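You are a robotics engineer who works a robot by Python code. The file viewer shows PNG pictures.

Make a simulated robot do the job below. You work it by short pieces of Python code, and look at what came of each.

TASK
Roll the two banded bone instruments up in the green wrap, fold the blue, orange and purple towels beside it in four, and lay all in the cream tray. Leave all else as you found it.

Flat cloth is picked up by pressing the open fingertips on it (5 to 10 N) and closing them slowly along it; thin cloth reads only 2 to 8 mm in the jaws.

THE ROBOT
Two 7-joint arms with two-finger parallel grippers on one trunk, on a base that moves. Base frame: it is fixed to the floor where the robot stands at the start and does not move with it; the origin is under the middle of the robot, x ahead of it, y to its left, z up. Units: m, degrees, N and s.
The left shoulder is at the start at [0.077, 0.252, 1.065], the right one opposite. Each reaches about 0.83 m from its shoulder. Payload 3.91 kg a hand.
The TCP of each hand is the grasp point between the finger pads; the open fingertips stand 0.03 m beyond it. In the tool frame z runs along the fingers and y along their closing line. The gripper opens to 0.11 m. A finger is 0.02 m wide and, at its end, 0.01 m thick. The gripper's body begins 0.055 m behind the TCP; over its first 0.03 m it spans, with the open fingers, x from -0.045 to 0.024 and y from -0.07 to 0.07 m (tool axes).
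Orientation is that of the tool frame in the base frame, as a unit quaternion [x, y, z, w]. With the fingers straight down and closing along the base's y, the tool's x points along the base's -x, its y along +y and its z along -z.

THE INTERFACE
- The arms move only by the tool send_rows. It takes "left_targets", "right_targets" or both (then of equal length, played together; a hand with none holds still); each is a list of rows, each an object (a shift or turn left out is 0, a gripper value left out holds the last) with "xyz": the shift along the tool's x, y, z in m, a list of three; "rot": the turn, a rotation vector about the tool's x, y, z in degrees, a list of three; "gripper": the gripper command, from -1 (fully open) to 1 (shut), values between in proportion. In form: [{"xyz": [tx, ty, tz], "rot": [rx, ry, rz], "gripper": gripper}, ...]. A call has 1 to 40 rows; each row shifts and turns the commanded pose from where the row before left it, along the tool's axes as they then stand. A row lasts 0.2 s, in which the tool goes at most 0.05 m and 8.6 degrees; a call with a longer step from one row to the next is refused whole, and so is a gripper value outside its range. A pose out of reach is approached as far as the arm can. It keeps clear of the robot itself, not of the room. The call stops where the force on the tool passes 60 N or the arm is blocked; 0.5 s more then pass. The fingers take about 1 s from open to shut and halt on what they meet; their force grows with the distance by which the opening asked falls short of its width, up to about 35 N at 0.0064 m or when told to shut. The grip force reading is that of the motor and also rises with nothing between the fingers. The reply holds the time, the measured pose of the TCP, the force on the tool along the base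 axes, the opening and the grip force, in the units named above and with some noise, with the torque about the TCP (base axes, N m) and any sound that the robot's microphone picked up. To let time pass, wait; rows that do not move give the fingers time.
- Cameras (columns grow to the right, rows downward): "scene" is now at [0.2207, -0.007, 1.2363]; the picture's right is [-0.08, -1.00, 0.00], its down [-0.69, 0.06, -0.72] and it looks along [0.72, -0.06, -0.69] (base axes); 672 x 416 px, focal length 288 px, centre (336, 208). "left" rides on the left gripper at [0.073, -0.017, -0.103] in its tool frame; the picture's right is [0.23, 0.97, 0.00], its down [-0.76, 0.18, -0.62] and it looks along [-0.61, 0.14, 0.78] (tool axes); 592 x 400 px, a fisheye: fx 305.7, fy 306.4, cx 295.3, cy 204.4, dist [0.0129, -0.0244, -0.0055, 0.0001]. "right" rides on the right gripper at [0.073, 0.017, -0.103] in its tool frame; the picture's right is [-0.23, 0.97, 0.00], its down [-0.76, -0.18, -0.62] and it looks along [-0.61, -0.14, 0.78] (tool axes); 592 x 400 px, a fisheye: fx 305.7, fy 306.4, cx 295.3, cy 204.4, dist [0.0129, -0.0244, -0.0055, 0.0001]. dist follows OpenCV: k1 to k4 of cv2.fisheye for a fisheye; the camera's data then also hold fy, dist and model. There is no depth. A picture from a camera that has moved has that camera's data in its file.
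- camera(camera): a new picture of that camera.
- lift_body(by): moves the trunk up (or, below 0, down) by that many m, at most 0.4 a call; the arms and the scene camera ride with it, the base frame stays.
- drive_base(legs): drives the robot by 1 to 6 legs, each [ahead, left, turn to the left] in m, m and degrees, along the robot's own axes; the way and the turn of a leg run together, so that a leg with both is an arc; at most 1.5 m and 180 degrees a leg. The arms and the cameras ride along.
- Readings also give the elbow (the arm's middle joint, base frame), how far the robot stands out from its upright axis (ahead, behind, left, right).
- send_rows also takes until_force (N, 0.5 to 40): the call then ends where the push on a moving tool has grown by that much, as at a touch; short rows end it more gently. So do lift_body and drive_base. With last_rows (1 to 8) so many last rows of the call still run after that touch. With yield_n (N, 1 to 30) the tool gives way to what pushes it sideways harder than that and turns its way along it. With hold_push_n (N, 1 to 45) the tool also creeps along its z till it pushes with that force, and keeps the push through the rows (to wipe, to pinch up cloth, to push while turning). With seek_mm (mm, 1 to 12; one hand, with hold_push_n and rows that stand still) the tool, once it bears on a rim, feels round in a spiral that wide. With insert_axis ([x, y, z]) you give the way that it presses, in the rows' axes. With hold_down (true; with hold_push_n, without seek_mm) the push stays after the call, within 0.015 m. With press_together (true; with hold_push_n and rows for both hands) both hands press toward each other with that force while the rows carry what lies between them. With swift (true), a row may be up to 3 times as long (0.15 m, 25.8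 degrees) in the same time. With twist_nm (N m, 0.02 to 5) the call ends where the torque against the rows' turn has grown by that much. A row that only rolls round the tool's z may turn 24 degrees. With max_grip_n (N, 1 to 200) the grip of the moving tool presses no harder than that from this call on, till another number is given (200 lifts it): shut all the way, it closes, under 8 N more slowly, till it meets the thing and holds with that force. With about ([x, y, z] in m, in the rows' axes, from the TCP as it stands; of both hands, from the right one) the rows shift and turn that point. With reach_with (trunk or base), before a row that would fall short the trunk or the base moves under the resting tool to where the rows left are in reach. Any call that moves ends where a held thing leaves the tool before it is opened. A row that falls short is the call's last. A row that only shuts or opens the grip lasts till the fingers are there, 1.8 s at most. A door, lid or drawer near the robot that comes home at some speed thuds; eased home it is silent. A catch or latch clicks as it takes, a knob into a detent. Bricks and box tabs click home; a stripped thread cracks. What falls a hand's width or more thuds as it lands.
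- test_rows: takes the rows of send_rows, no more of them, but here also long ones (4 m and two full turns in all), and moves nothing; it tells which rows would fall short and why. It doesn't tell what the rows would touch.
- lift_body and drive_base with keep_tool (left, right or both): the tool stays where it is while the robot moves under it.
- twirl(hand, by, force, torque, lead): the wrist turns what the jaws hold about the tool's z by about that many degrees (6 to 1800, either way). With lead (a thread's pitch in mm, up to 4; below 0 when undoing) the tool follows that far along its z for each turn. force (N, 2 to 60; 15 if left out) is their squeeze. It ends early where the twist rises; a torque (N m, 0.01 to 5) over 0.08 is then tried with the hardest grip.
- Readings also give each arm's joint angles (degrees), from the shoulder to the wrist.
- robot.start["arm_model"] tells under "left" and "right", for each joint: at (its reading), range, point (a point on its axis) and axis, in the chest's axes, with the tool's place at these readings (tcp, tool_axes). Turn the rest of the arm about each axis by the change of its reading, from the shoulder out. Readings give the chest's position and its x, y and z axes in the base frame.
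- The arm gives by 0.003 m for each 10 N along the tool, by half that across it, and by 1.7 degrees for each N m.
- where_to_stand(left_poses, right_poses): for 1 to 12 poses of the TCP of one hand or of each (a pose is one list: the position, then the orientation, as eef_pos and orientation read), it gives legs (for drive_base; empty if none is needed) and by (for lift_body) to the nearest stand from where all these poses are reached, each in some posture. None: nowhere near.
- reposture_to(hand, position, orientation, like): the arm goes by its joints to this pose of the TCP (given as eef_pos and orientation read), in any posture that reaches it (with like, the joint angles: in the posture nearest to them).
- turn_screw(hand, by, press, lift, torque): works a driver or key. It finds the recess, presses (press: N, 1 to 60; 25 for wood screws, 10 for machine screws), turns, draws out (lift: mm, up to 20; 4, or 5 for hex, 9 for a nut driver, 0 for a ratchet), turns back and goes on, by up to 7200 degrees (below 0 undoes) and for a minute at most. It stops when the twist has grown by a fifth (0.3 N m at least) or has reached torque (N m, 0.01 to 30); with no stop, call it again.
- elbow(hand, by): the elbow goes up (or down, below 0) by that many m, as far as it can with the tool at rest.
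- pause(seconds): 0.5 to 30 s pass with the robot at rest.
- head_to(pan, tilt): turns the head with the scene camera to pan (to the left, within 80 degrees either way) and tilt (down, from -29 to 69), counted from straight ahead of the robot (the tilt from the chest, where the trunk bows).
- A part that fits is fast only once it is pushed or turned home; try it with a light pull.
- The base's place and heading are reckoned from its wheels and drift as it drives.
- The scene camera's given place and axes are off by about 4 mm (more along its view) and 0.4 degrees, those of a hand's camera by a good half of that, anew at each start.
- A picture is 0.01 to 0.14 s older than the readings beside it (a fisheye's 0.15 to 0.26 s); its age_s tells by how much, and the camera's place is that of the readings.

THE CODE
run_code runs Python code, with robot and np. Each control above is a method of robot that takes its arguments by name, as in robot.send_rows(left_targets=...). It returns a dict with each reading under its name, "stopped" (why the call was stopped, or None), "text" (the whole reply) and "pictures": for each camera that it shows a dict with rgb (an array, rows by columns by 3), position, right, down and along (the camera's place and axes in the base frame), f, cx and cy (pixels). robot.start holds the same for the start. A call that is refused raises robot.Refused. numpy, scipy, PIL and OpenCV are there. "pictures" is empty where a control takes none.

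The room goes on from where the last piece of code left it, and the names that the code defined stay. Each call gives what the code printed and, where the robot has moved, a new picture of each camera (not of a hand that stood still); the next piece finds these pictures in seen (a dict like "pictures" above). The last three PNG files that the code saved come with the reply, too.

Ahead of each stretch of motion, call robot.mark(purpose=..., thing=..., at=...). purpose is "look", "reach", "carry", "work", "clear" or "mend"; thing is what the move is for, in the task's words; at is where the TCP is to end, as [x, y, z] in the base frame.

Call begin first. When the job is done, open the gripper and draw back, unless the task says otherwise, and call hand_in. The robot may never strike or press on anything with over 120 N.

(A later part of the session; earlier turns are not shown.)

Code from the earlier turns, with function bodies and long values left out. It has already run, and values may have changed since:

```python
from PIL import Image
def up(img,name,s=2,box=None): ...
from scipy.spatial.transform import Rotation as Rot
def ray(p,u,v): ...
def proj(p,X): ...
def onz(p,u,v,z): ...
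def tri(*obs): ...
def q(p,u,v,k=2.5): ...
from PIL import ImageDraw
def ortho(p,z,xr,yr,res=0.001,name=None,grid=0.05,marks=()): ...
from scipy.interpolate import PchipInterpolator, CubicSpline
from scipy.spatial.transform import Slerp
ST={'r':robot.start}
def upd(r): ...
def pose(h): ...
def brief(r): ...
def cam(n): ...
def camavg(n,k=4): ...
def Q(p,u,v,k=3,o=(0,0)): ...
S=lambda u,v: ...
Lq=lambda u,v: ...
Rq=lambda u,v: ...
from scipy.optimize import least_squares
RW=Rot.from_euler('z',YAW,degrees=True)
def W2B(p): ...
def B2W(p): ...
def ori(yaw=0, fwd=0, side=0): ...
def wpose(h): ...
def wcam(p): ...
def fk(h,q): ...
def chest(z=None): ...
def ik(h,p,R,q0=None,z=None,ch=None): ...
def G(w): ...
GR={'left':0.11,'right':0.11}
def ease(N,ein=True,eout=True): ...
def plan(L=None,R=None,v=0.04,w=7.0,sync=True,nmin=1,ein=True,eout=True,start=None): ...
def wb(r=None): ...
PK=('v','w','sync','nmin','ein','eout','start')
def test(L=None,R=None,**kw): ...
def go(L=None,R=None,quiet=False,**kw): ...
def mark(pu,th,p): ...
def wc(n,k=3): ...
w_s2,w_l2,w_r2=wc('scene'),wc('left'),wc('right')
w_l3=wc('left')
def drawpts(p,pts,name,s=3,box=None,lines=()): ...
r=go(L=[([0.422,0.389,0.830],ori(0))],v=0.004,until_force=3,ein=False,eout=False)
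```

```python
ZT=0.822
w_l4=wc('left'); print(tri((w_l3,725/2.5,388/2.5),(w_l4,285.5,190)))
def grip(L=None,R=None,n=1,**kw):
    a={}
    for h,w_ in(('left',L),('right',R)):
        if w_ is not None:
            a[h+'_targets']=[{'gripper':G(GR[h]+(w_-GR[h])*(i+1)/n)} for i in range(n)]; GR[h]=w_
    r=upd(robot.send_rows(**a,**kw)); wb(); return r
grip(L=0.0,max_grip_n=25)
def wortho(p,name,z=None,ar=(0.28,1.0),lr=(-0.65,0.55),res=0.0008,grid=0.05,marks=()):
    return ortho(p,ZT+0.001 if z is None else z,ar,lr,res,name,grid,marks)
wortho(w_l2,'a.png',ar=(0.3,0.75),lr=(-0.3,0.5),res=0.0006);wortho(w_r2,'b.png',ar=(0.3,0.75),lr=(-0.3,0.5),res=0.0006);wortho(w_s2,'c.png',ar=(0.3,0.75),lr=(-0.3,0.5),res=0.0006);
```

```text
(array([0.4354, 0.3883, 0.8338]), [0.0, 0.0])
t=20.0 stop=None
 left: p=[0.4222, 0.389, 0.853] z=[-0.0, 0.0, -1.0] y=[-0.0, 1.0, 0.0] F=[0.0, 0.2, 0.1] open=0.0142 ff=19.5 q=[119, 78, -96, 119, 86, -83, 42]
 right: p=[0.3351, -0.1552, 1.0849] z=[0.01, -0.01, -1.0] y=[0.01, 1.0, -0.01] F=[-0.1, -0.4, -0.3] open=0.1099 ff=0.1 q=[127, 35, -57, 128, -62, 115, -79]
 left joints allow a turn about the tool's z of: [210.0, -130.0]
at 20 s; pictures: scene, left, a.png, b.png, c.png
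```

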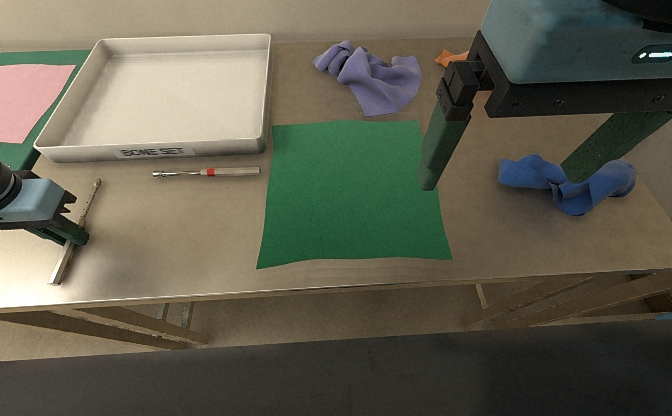

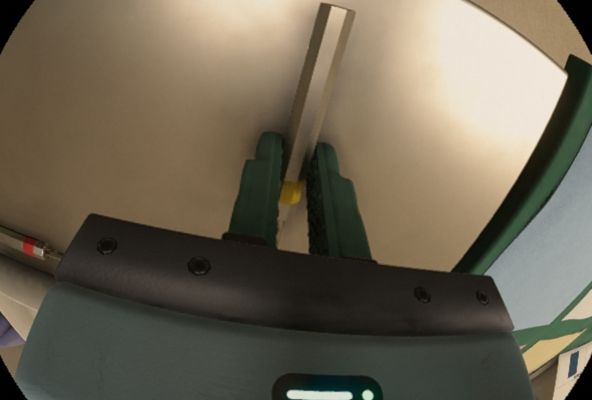

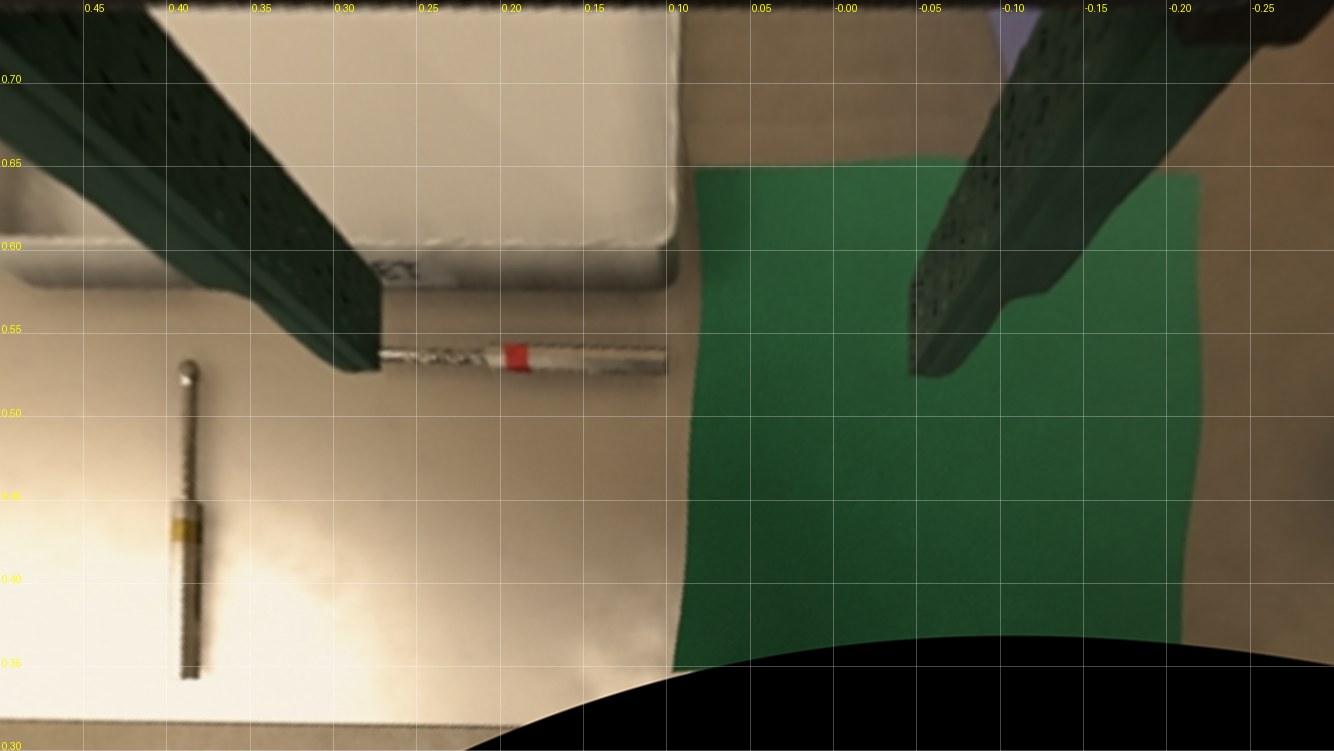

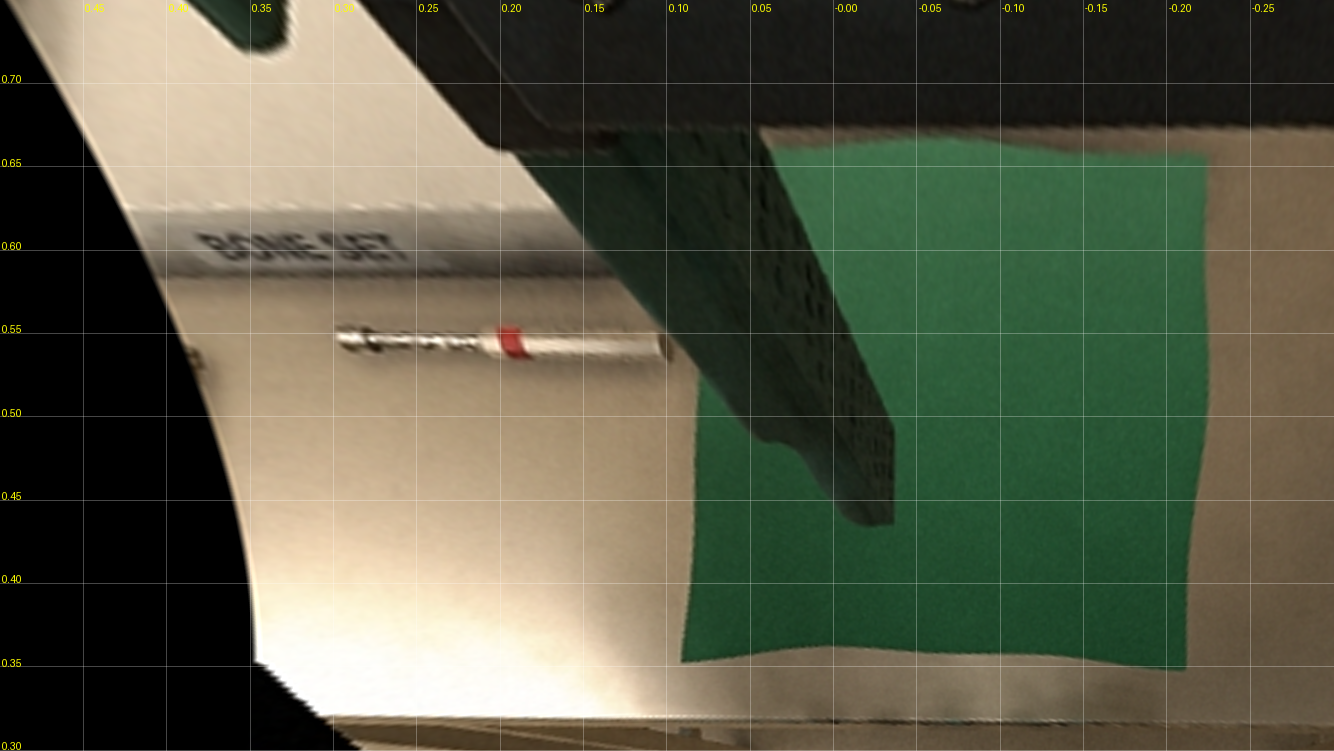

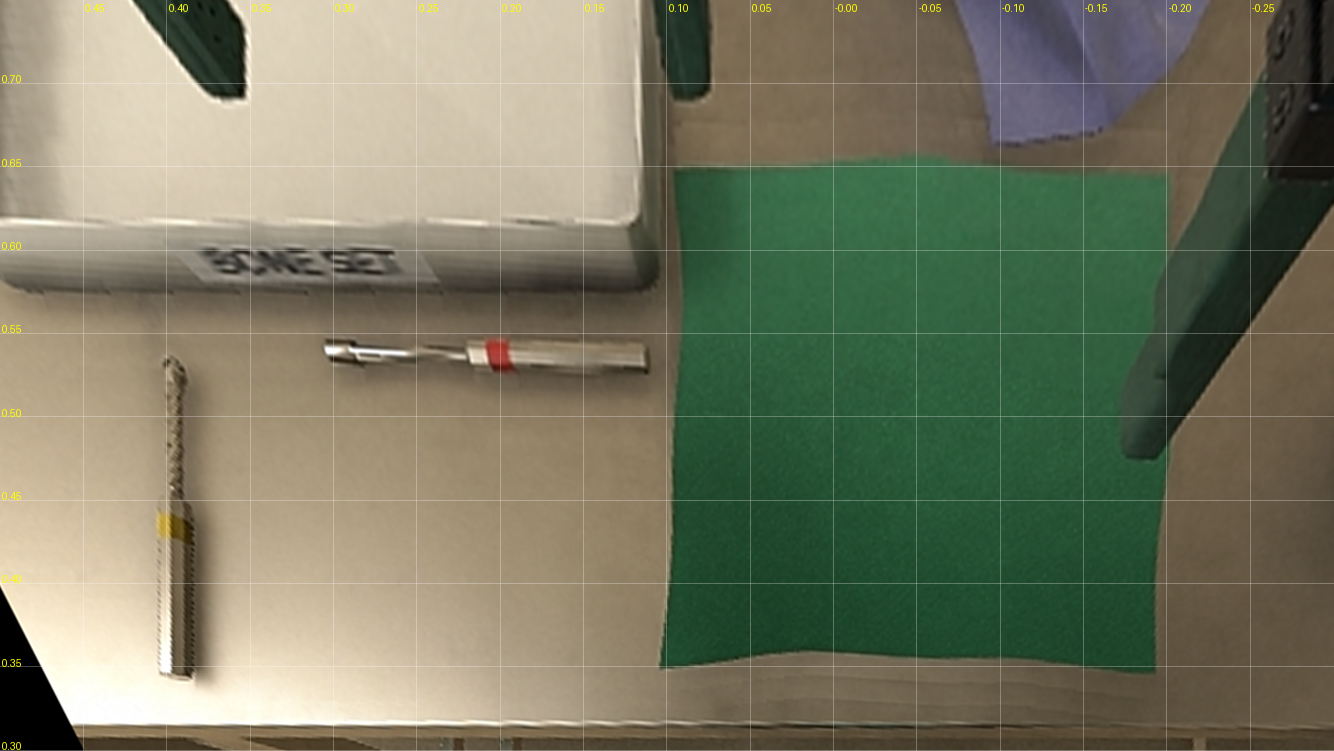

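```python
# scene-camera correction fitted to the hand cameras
ref=np.array([[0.348,0.094],[0.649,0.083],[0.648,-0.220],[0.346,-0.211],[0.537,0.189],[0.434,0.388]])
obs=np.array([[0.348,0.104],[0.648,0.095],[0.644,-0.202],[0.345,-0.193],[0.536,0.201],[0.433,0.395]])
uv=proj(w_s2,np.c_[obs,np.full(6,ZT+0.001)])
def corr(p,x):
    p=dict(p); M=np.stack([p['right'],p['down'],p['along']],1)
    p['position']=p['position']+M@x[:3]; M=M@Rot.from_rotvec(x[3:]).as_matrix()
    p['right'],p['down'],p['along']=M.T; return p
def f(x):
    p=corr(w_s2,x); return np.r_[np.concatenate([onz(p,u,v,ZT+0.001)[:2]-rf for (u,v),rf in zip(uv,ref)])/0.002,x[:3]/0.005,x[3:]/0.008]
s=least_squares(f,np.zeros(6)); SC=s.x; print(SC.round(4),(s.fun[:12]*2).round(1))
def wc(n,k=3):
    p=wcam(camavg(n,k)); return corr(p,SC) if n=='scene' else p
mark('carry','yellow-banded bone instrument onto the green wrap',[0.548,-0.053,0.856])
wp=[([0.425,0.375,0.905],ori(-5)),([0.49,0.17,0.925],ori(-50)),([0.545,-0.04,0.90],ori(-88)),([0.548,-0.053,0.864],ori(-90))]
test(L=wp)
go(L=wp,quiet=True)
r=go(L=[([0.548,-0.053,0.853],ori(-90))],v=0.004,until_force=2,ein=False,eout=False)
```

```text
[ 0.0088 -0.0038 -0.0071 -0.0045  0.0084 -0.001 ] [-0.3 -0.7  1.8 -0.2  0.1  1.2 -1.6  1.8  0.6  1.3 -0.5 -2. ]
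17 rows: every row is in reach
t=25.3 stop=stopped in row 3 (left hand): the force on the tool changed by as much as was asked; the commanded pose now lies on the row's line, as far along as the tool got
 left: p=[0.5477, -0.053, 0.8547] z=[-0.0, -0.0, -1.0] y=[1.0, -0.0, -0.0] F=[0.0, -0.1, -0.1] open=0.0142 ff=19.8 q=[117, 1, -93, 69, 88, -86, -22]
 right: p=[0.3351, -0.1552, 1.0848] z=[0.01, -0.01, -1.0] y=[0.01, 1.0, -0.01] F=[-0.3, 0.3, -0.1] open=0.1099 ff=0.1 q=[127, 35, -57, 128, -62, 115, -79]
 left joints allow a turn about the tool's z of: [150.0, -190.0] | stopped in row 3 (left hand): the force on the tool changed by as much as was asked; the commanded pose now lies on the row's line, as far along as the tool got
at 25 s; pictures: scene, left
```

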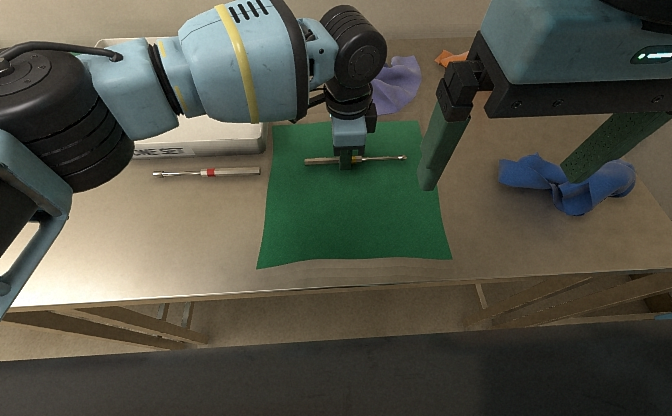

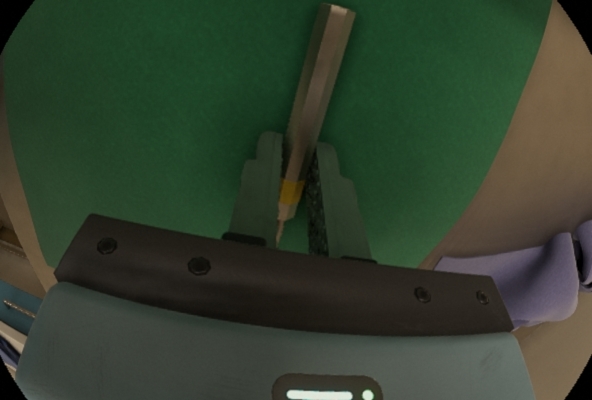

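```python
def tip(p,R): # TCP position for a given fingertip-middle position
    return np.array(p,float)-R.apply([0,0,0.03])
mark('clear','yellow-banded bone instrument',[0.548,-0.053,0.90])
grip(L=0.028)
Rr=ori(-90,10)
mark('reach','red-banded bone instrument',tip([0.535,0.175,ZT+0.005],Rr))
go(L=[([0.547,-0.045,0.895],ori(-90)),([0.53,0.08,0.915],Rr),(tip([0.529,0.175,ZT+0.035],Rr),Rr,0.03)])
p=wc('left')
drawpts(p,[[0.536,0.10,ZT+.008],[0.536,0.189,ZT+.008],[0.536,0.295,ZT+.008]],'a.png',2.5,lines=[([0.571,0.12,0.867],[0.571,0.4,0.867])])
```

```text
t=25.9 stop=None
 left: p=[0.5477, -0.053, 0.8548] z=[-0.0, -0.0, -1.0] y=[1.0, -0.0, -0.0] F=[0.2, 0.3, 0.1] open=0.0283 ff=0.0 q=[118, 1, -93, 69, 88, -86, -22]
 right: p=[0.3351, -0.1552, 1.0848] z=[0.01, -0.01, -1.0] y=[0.01, 1.0, -0.01] F=[-0.4, 0.1, -0.1] open=0.1099 ff=0.1 q=[127, 35, -57, 128, -62, 115, -79]
 left joints allow a turn about the tool's z of: [150.0, -190.0]
t=28.1 stop=None
 left: p=[0.523, 0.1751, 0.8867] z=[0.17, -0.0, -0.99] y=[0.99, 0.0, 0.17] F=[-0.2, 0.0, 0.0] open=0.0283 ff=0.1 q=[121, 42, -93, 109, 80, -84, -22]
 right: p=[0.335, -0.1551, 1.0849] z=[0.01, -0.01, -1.0] y=[0.01, 1.0, -0.01] F=[0.1, 0.1, -0.3] open=0.1099 ff=0.0 q=[127, 35, -57, 128, -62, 115, -79]
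 left joints allow a turn about the tool's z of: [150.0, -190.0]
at 28 s; pictures: scene, left, a.png
```

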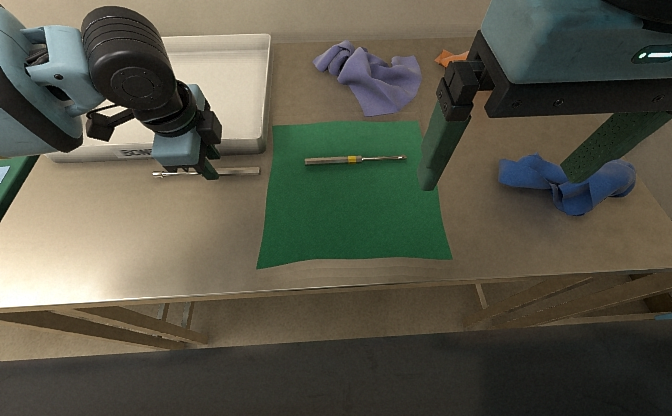

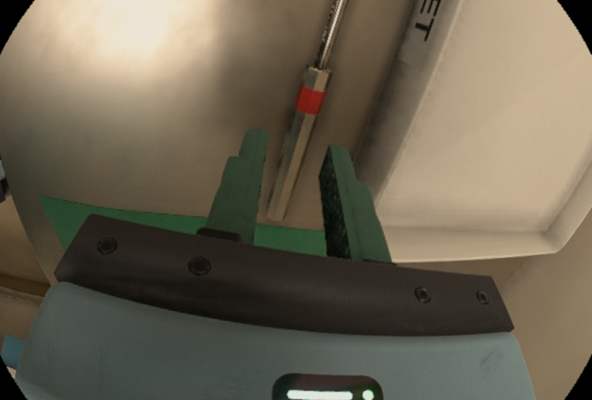

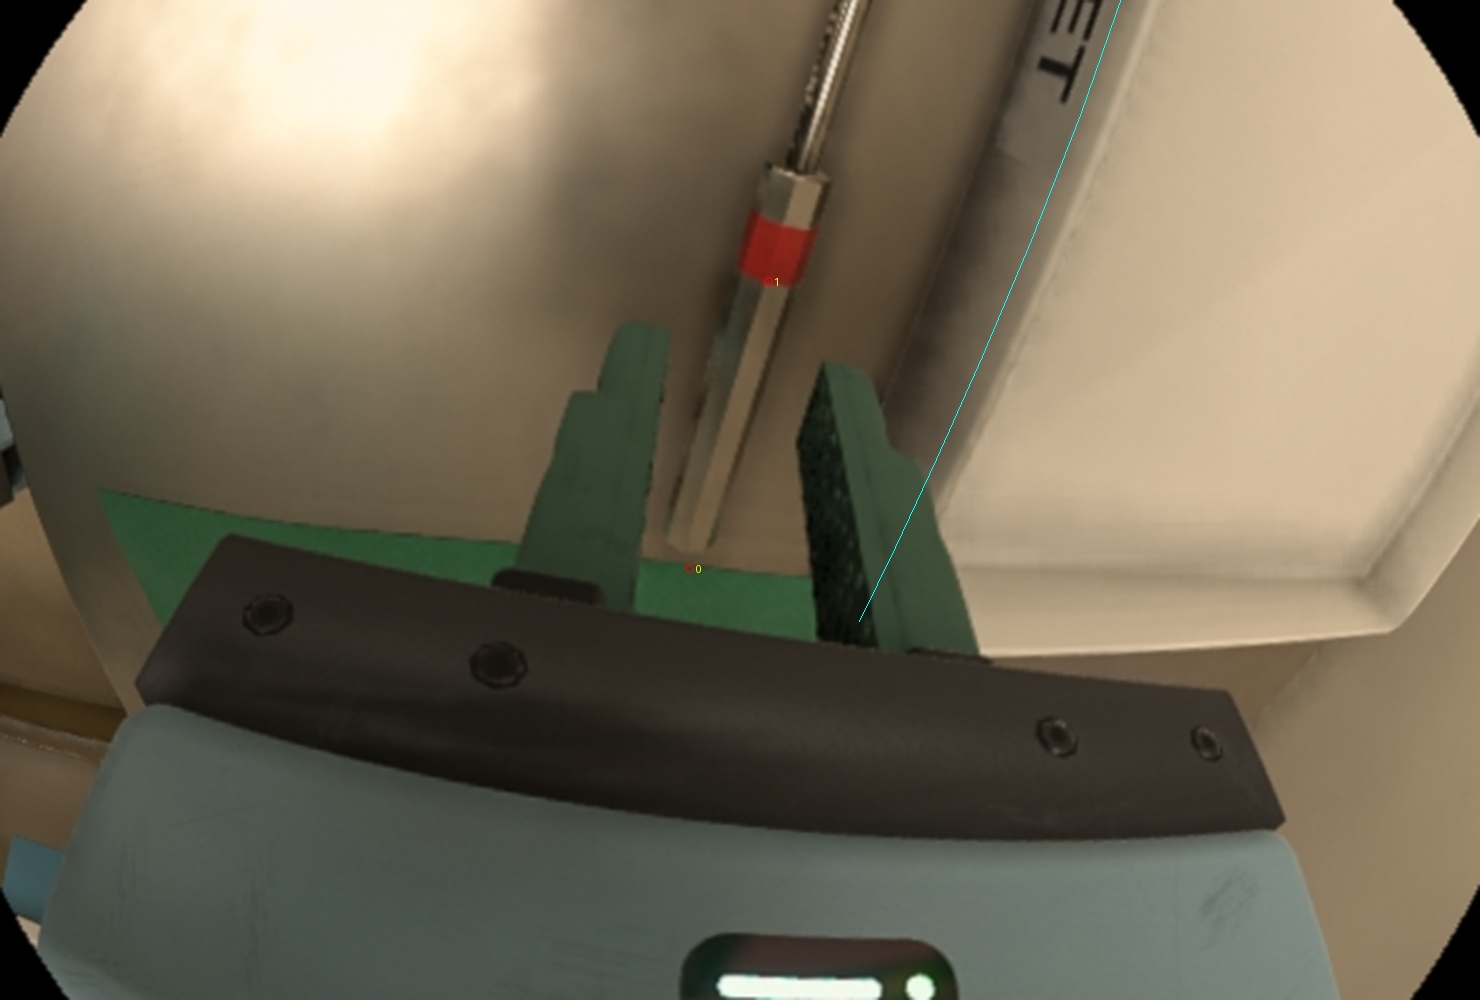

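```python
GR['left']=0.028
r=go(L=[(tip([0.5365,0.178,ZT+0.0052],Rr),Rr)],v=0.008,until_force=4,quiet=True); print(r['stopped'])
grip(L=0.0)
assert 0.01<ST['r']['left_opening']<0.02
mark('carry','red-banded bone instrument onto the green wrap',tip([0.524,-0.093,ZT+0.007],Rr))
go(L=[(tip([0.528,0.165,ZT+0.045],Rr),Rr),(tip([0.52,0.02,ZT+0.06],Rr),Rr),(tip([0.522,-0.088,ZT+0.04],Rr),Rr),(tip([0.523,-0.093,ZT+0.016],Rr),Rr)],quiet=True)
r=go(L=[(tip([0.524,-0.093,ZT+0.005],Rr),Rr)],v=0.004,until_force=2,ein=False,eout=False)
```

```text
None
t=31.1 stop=None
 left: p=[0.5322, 0.1774, 0.857] z=[0.17, -0.0, -0.99] y=[0.99, -0.0, 0.17] F=[-0.2, -0.1, 0.3] open=0.0142 ff=22.2 q=[119, 41, -96, 106, 78, -80, -23]
 right: p=[0.3351, -0.1552, 1.0849] z=[0.01, -0.01, -1.0] y=[0.01, 1.0, -0.01] F=[0.1, -0.1, -0.1] open=0.1099 ff=0.0 q=[127, 35, -57, 128, -62, 115, -79]
 left joints allow a turn about the tool's z of: [150.0, -200.0]
t=35.0 stop=stopped in row 3 (left hand): the force on the tool changed by as much as was asked; the commanded pose now lies on the row's line, as far along as the tool got
 left: p=[0.5187, -0.0925, 0.8573] z=[0.18, 0.0, -0.98] y=[0.98, 0.0, 0.18] F=[-0.2, 0.2, 0.0] open=0.0139 ff=22.7 q=[118, -2, -95, 78, 78, -84, -8]
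 right: p=[0.3351, -0.1552, 1.0849] z=[0.01, -0.01, -1.0] y=[0.01, 1.0, -0.01] F=[-0.3, -0.1, 0.0] open=0.1099 ff=0.0 q=[127, 35, -57, 128, -62, 115, -79]
 left joints allow a turn about the tool's z of: [160.0, -200.0] | stopped in row 3 (left hand): the force on the tool changed by as much as was asked; the commanded pose now lies on the row's line, as far along as the tool got
at 35 s; pictures: scene, left
```

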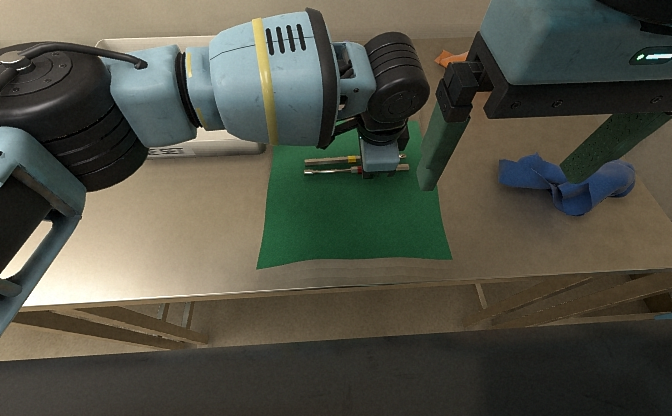

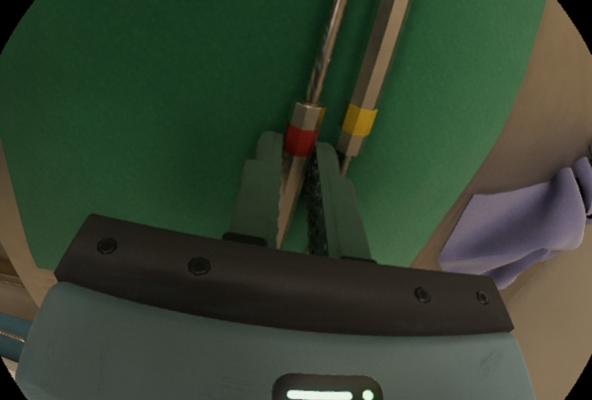

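```python
mark('clear','red-banded bone instrument',[0.52,-0.09,0.90])
grip(L=0.021)
mark('reach','far edge of the green wrap',[0.62,0.006,0.89])
go(L=[(tip([0.519,-0.092,ZT+0.035],Rr),Rr),([0.57,-0.04,0.905],ori(-90,5),0.03),([0.622,0.006,0.885],ori(-90),0.04)])
tp=np.array([0.58,-0.22,0.98]); q,e,el=ik('right',tp,ori(90),q0=[118,20,-90,85,85,-88,-25]); print(q,e,el)
def repost(h,p,R,like=None):
    kw={'like':[float(x) for x in like]} if like is not None else {}
    r=upd(robot.reposture_to(hand=h,position=W2B(p).tolist(),orientation=(RW*R).as_quat().tolist(),**kw)); wb(); return r
try: repost('right',tp,ori(90),q)
except robot.Refused as e: print('refused',e)
```

```text
t=35.6 stop=None
 left: p=[0.5185, -0.0926, 0.8576] z=[0.18, 0.0, -0.98] y=[0.98, 0.0, 0.18] F=[-0.3, 0.0, 0.8] open=0.0211 ff=0.1 q=[118, -2, -95, 78, 78, -84, -8]
 right: p=[0.335, -0.1551, 1.0849] z=[0.01, -0.01, -1.0] y=[0.01, 1.0, -0.01] F=[-0.4, 0.0, -0.1] open=0.1099 ff=0.0 q=[127, 35, -57, 128, -62, 115, -79]
 left joints allow a turn about the tool's z of: [160.0, -200.0]
t=37.6 stop=None
 left: p=[0.6218, 0.0063, 0.8845] z=[0.0, -0.0, -1.0] y=[1.0, -0.0, 0.0] F=[-0.2, -0.1, 0.1] open=0.0389 ff=0.1 q=[118, 2, -88, 54, 87, -90, -38]
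 right: p=[0.3351, -0.1552, 1.0849] z=[0.01, -0.01, -1.0] y=[0.01, 1.0, -0.01] F=[-0.4, -0.3, 0.1] open=0.1099 ff=0.0 q=[127, 35, -57, 128, -62, 115, -79]
 left joints allow a turn about the tool's z of: [130.0, -210.0]
[126.  36. -85.  85.  94. -99. -41.] 0.0 [ 0.36 -0.43  1.12]
t=44.6 stop=None
 left: p=[0.6222, 0.0064, 0.8844] z=[-0.0, -0.0, -1.0] y=[1.0, -0.0, -0.0] F=[0.1, 0.1, 0.1] open=0.0389 ff=0.1 q=[119, 2, -90, 53, 89, -89, -38]
 right: p=[0.5797, -0.2205, 0.9798] z=[0.0, 0.0, -1.0] y=[-1.0, -0.0, -0.0] F=[0.0, -0.2, -0.1] open=0.1099 ff=0.0 q=[124, 36, -81, 85, 92, -101, -41]
at 45 s; pictures: scene, right, left
```

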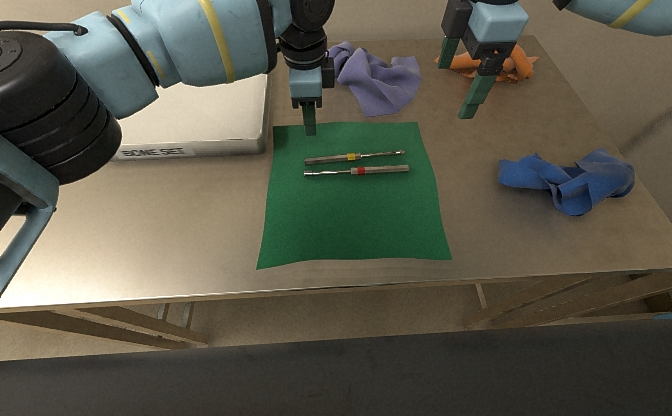

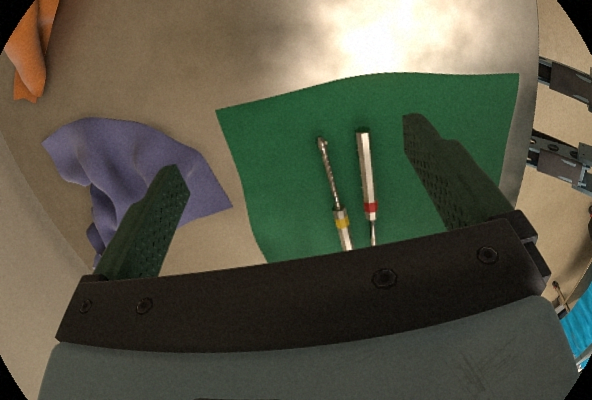

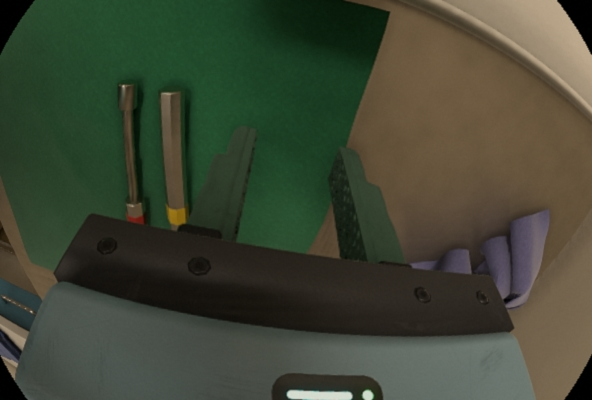

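```python
w_r5=wc('right'); w_s5=wc('scene')
mark('reach','far edge of the green wrap',[0.622,-0.144,0.885])
go(R=[([0.615,-0.155,0.92],ori(90),0.05),([0.622,-0.144,0.885],ori(90),0.04)])
a=wc('left');b=wc('right')
kw=dict(ar=(0.45,0.72),lr=(-0.26,0.12),res=0.0005,grid=0.02)
wortho(a,'a.png',**kw);wortho(b,'b.png',**kw);wortho(w_r5,'c.png',**kw);
```

```text
t=46.4 stop=None
 left: p=[0.6222, 0.0064, 0.8846] z=[-0.0, -0.0, -1.0] y=[1.0, -0.0, -0.0] F=[0.1, 0.1, 0.0] open=0.0389 ff=0.2 q=[119, 2, -90, 53, 89, -89, -38]
 right: p=[0.6223, -0.1441, 0.8843] z=[-0.0, -0.0, -1.0] y=[-1.0, 0.01, 0.0] F=[-0.4, -0.4, 0.0] open=0.0389 ff=0.0 q=[116, 21, -85, 69, 85, -92, -42]
 right joints allow a turn about the tool's z of: [210.0, -130.0]
at 46 s; pictures: scene, right, a.png, b.png, c.png
```

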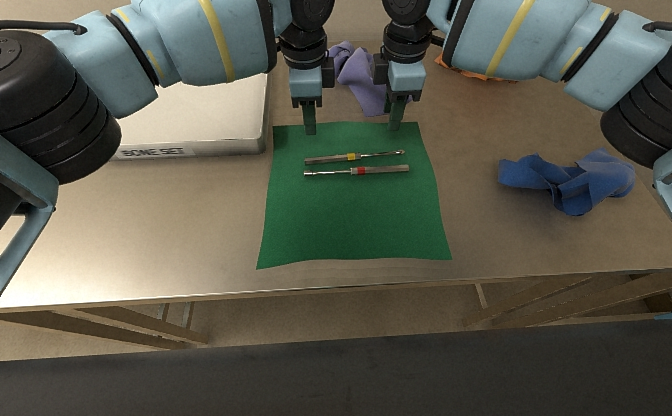

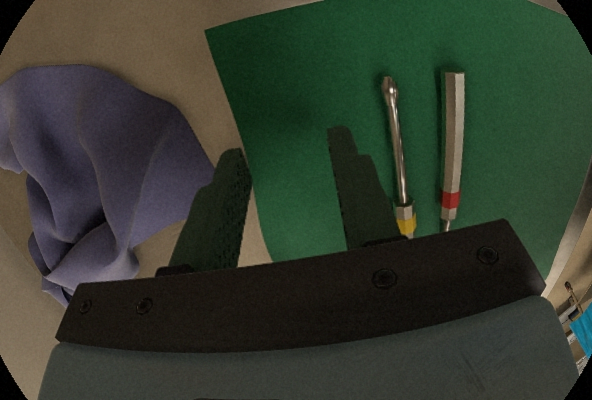

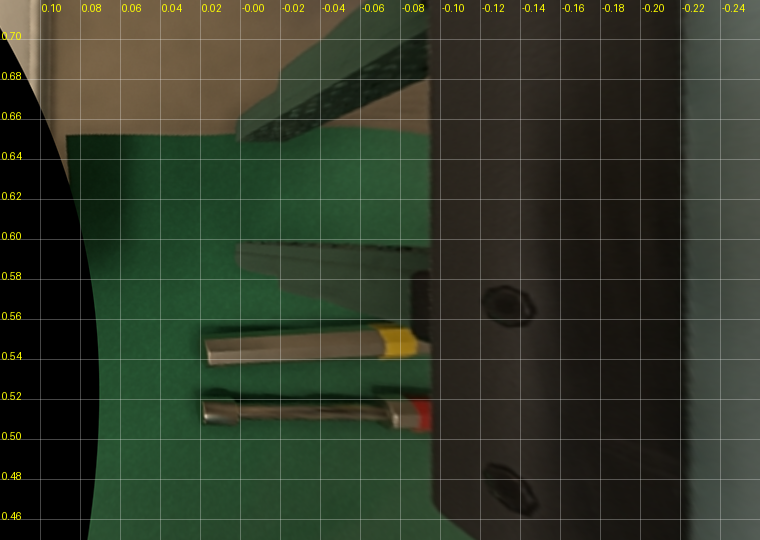

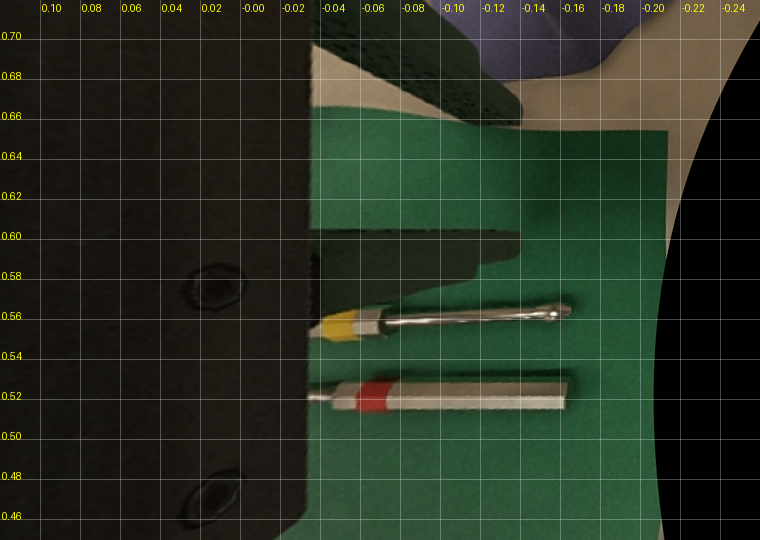

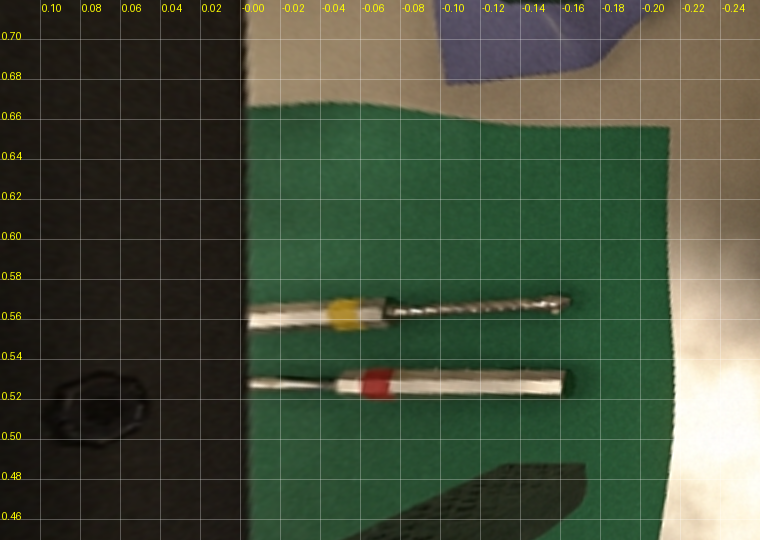

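```python
def pinch(hands,shift=None,n=8,push=7,pre=3,grip_n=200):
    a={}
    for h in hands:
        p,Rr=wpose(h); w0=GR[h]
        sh=np.zeros(3) if shift is None else Rr.inv().apply(np.array(shift[h] if isinstance(shift,dict) else shift,float))
        rows=[{'xyz':[0,0,0]} for _ in range(pre)]
        rows+=[{'xyz':(sh/n).tolist(),'gripper':G(w0*(1-(i+1)/n))} for i in range(n)]
        rows+=[{'gripper':1.0}]*2
        a[h+'_targets']=rows; GR[h]=0.0
    r=upd(robot.send_rows(**a,hold_push_n=push,max_grip_n=grip_n)); wb(); return r
mark('reach','far edge of the green wrap',[0.622,0.006,0.853])
go(L=[([0.6215,0.006,ZT+0.036],ori(-90))],R=[([0.6245,-0.144,ZT+0.036],ori(90))],v=0.02,quiet=True,until_force=4)
mark('work','pinch the far edge of the green wrap',[0.605,0.006,0.853])
r=pinch(['left','right'],shift=[-0.017,0,0])
```

```text
t=50.8 stop=None
 left: p=[0.6051, 0.0048, 0.8545] z=[0.01, -0.0, -1.0] y=[1.0, 0.0, 0.01] F=[1.6, -0.4, 7.9] open=0.0017 ff=35.1 q=[116, 4, -90, 60, 86, -87, -34]
 right: p=[0.6086, -0.1432, 0.8507] z=[0.01, 0.0, -1.0] y=[-1.0, -0.0, -0.01] F=[1.3, 0.5, 7.0] open=0.0034 ff=4.0 q=[113, 23, -86, 74, 82, -89, -40]
 left joints allow a turn about the tool's z of: [130.0, -210.0] | right joints allow a turn about the tool's z of: [210.0, -130.0]
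at 51 s; pictures: scene, right, left
```

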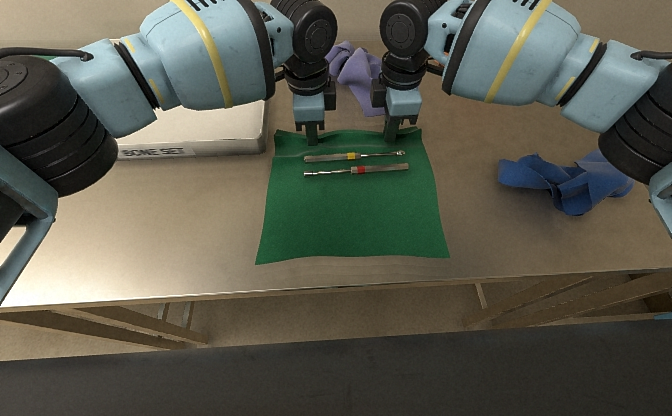

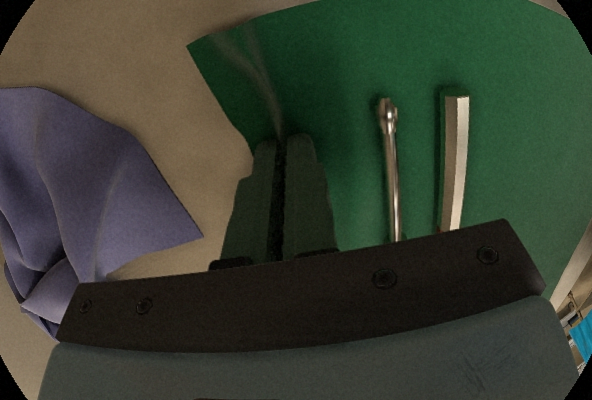

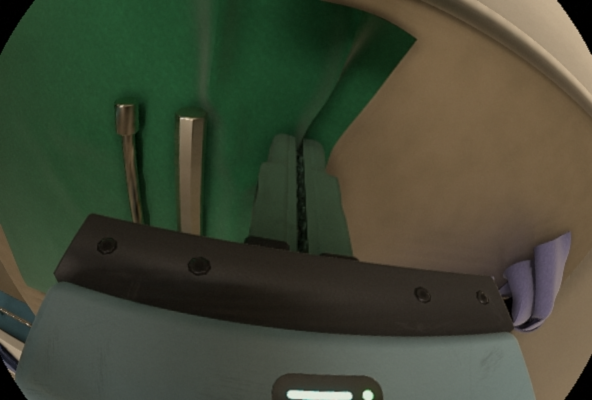

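```python
r=robot.camera(camera='scene'); print(r['text'])
s_=wc('scene');a=wc('left');b=wc('right')
up(s_['rgb'],'a.png',5,(240,80,470,280)); up(a['rgb'],'b.png',3,(100,0,480,270)); up(b['rgb'],'c.png',3,(100,0,480,270))
```

```text
taken
at 51 s; pictures: a.png, b.png, c.png
```

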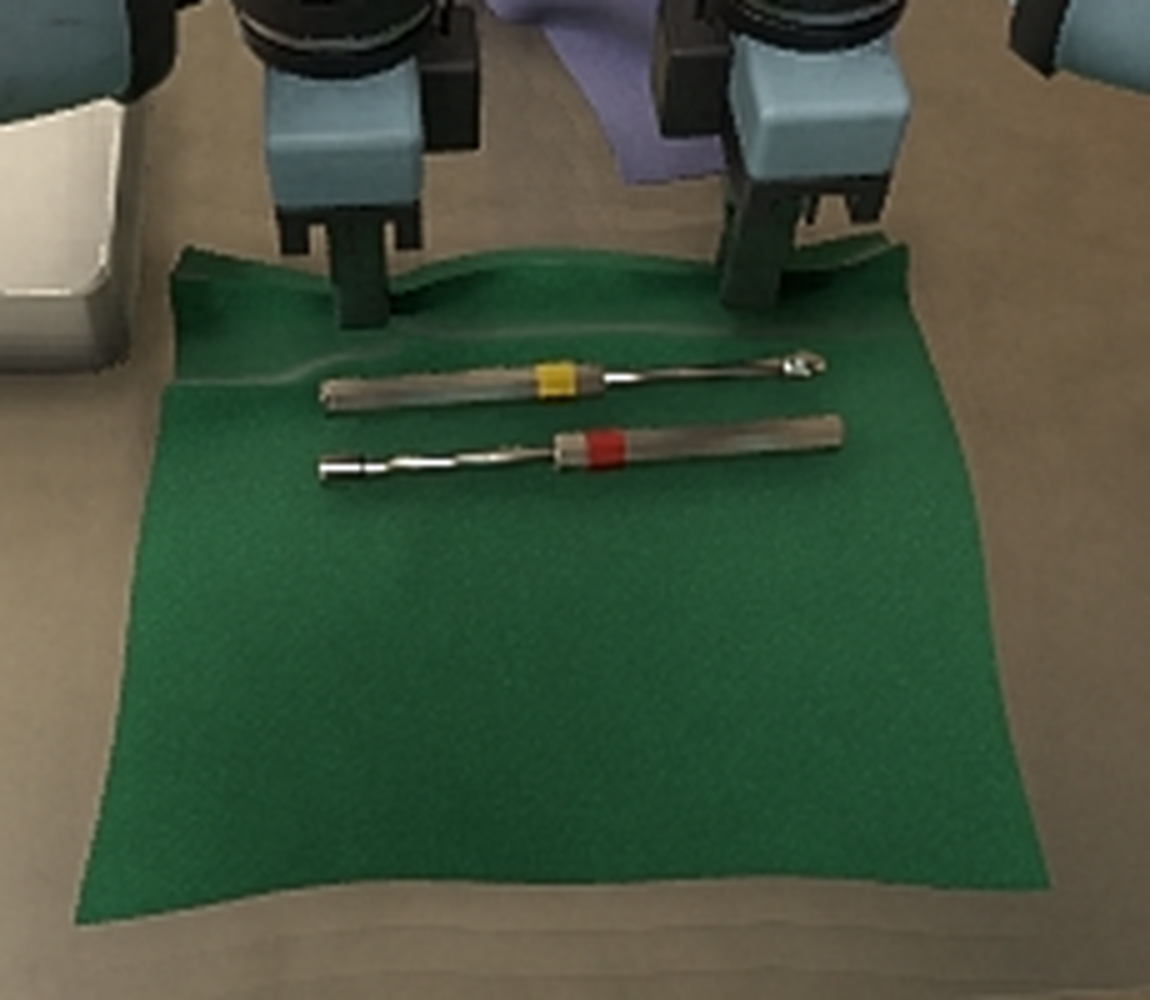

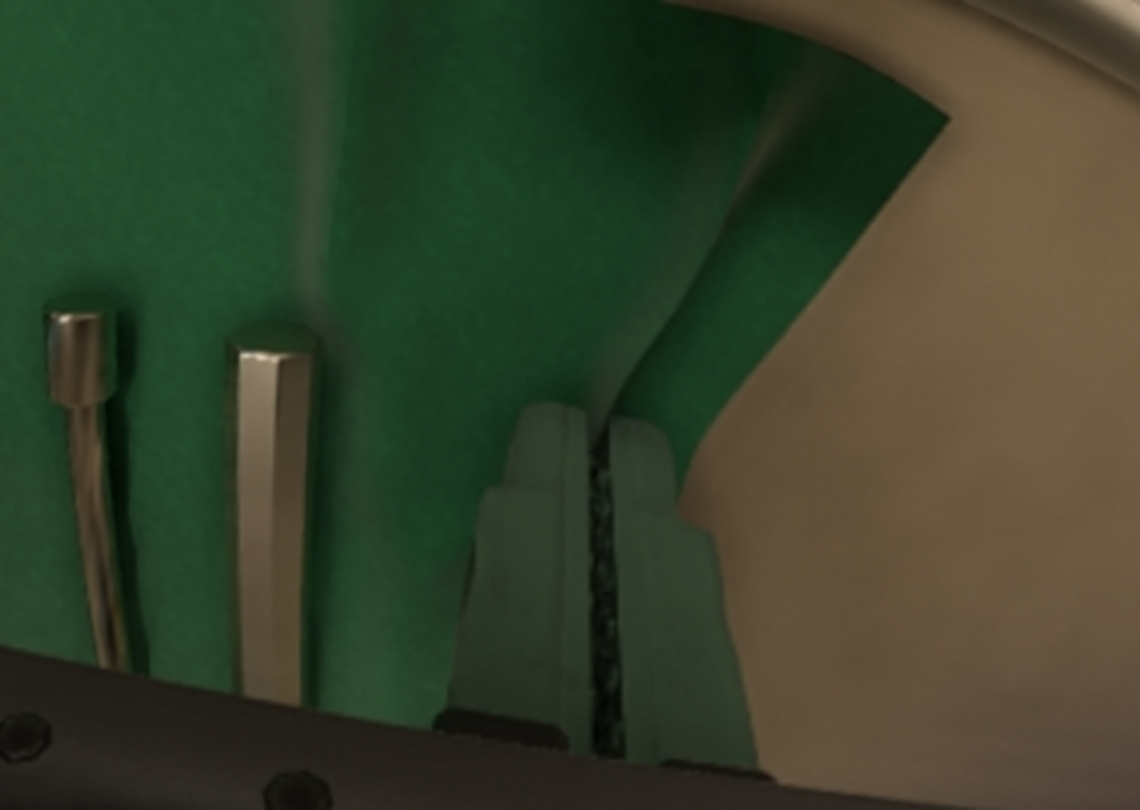

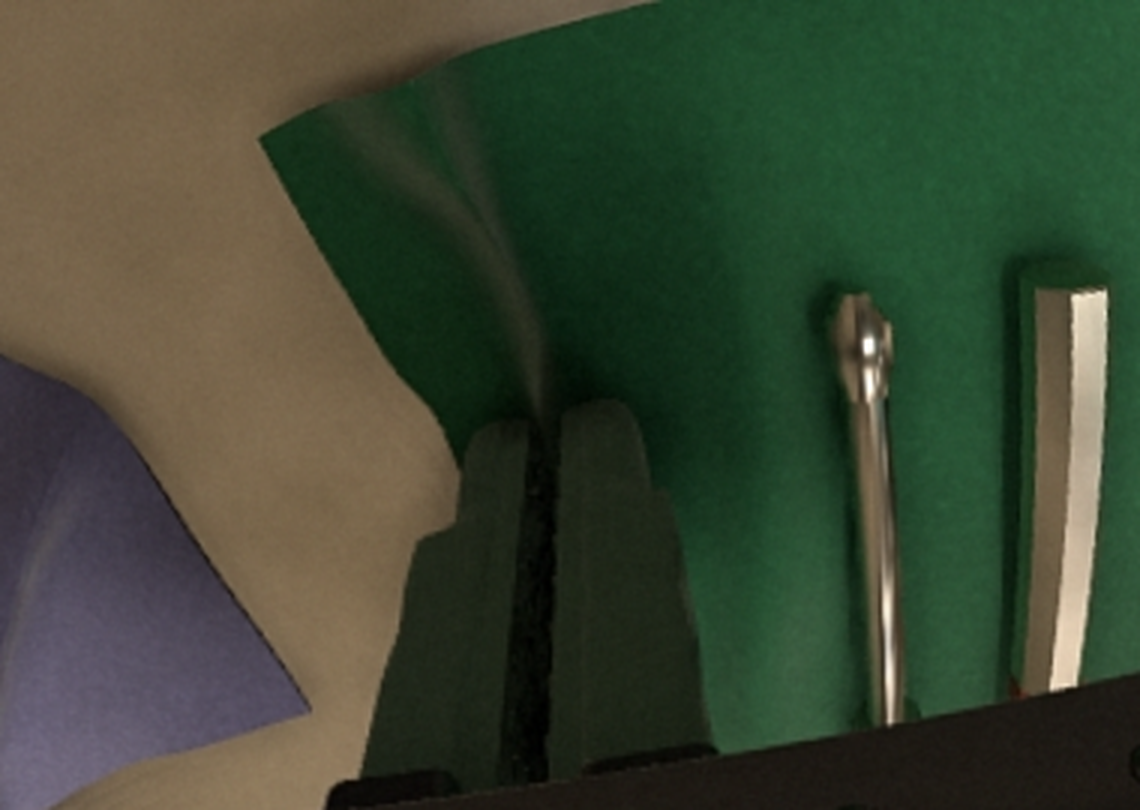

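```python
OFF={'left':np.array([0,0,0.0]),'right':np.array([0.005,0,-0.003])}
def both(a,z,fwd,g=None,ll=0.005,lr=-0.143):
    RL,RR=ori(-90,fwd),ori(90,fwd)
    return (tip([a,ll,ZT+z],RL)+OFF['left'],RL,g),(tip([a,lr,ZT+z],RR)+OFF['right'],RR,g)
def go2(seq,**kw):
    return go(L=[s[0] for s in seq],R=[s[1] for s in seq],**kw)
mark('work','fold the wrap edge over the instruments',both(0.52,0.042,35)[0][0])
go2([both(0.602,0.02,3),both(0.58,0.045,14),both(0.548,0.052,26),both(0.52,0.042,35)],v=0.015,w=5)
s_=wc('scene');a=wc('left');b=wc('right')
up(s_['rgb'],'a.png',5,(240,80,470,280))
```

```text
t=53.5 stop=None
 left: p=[0.5028, 0.0063, 0.885] z=[0.57, -0.0, -0.82] y=[0.82, 0.0, 0.57] F=[-0.3, 0.3, 0.3] open=0.0017 ff=34.5 q=[121, 16, -99, 113, 53, -87, 11]
 right: p=[0.507, -0.144, 0.8817] z=[0.57, -0.0, -0.82] y=[-0.82, -0.0, -0.57] F=[0.5, -1.0, -0.5] open=0.0017 ff=34.7 q=[112, 40, -91, 125, 47, -86, -3]
 left joints allow a turn about the tool's z of: [200.0, -200.0] | right joints allow a turn about the tool's z of: [260.0, -200.0]
at 54 s; pictures: scene, right, left, a.png
```

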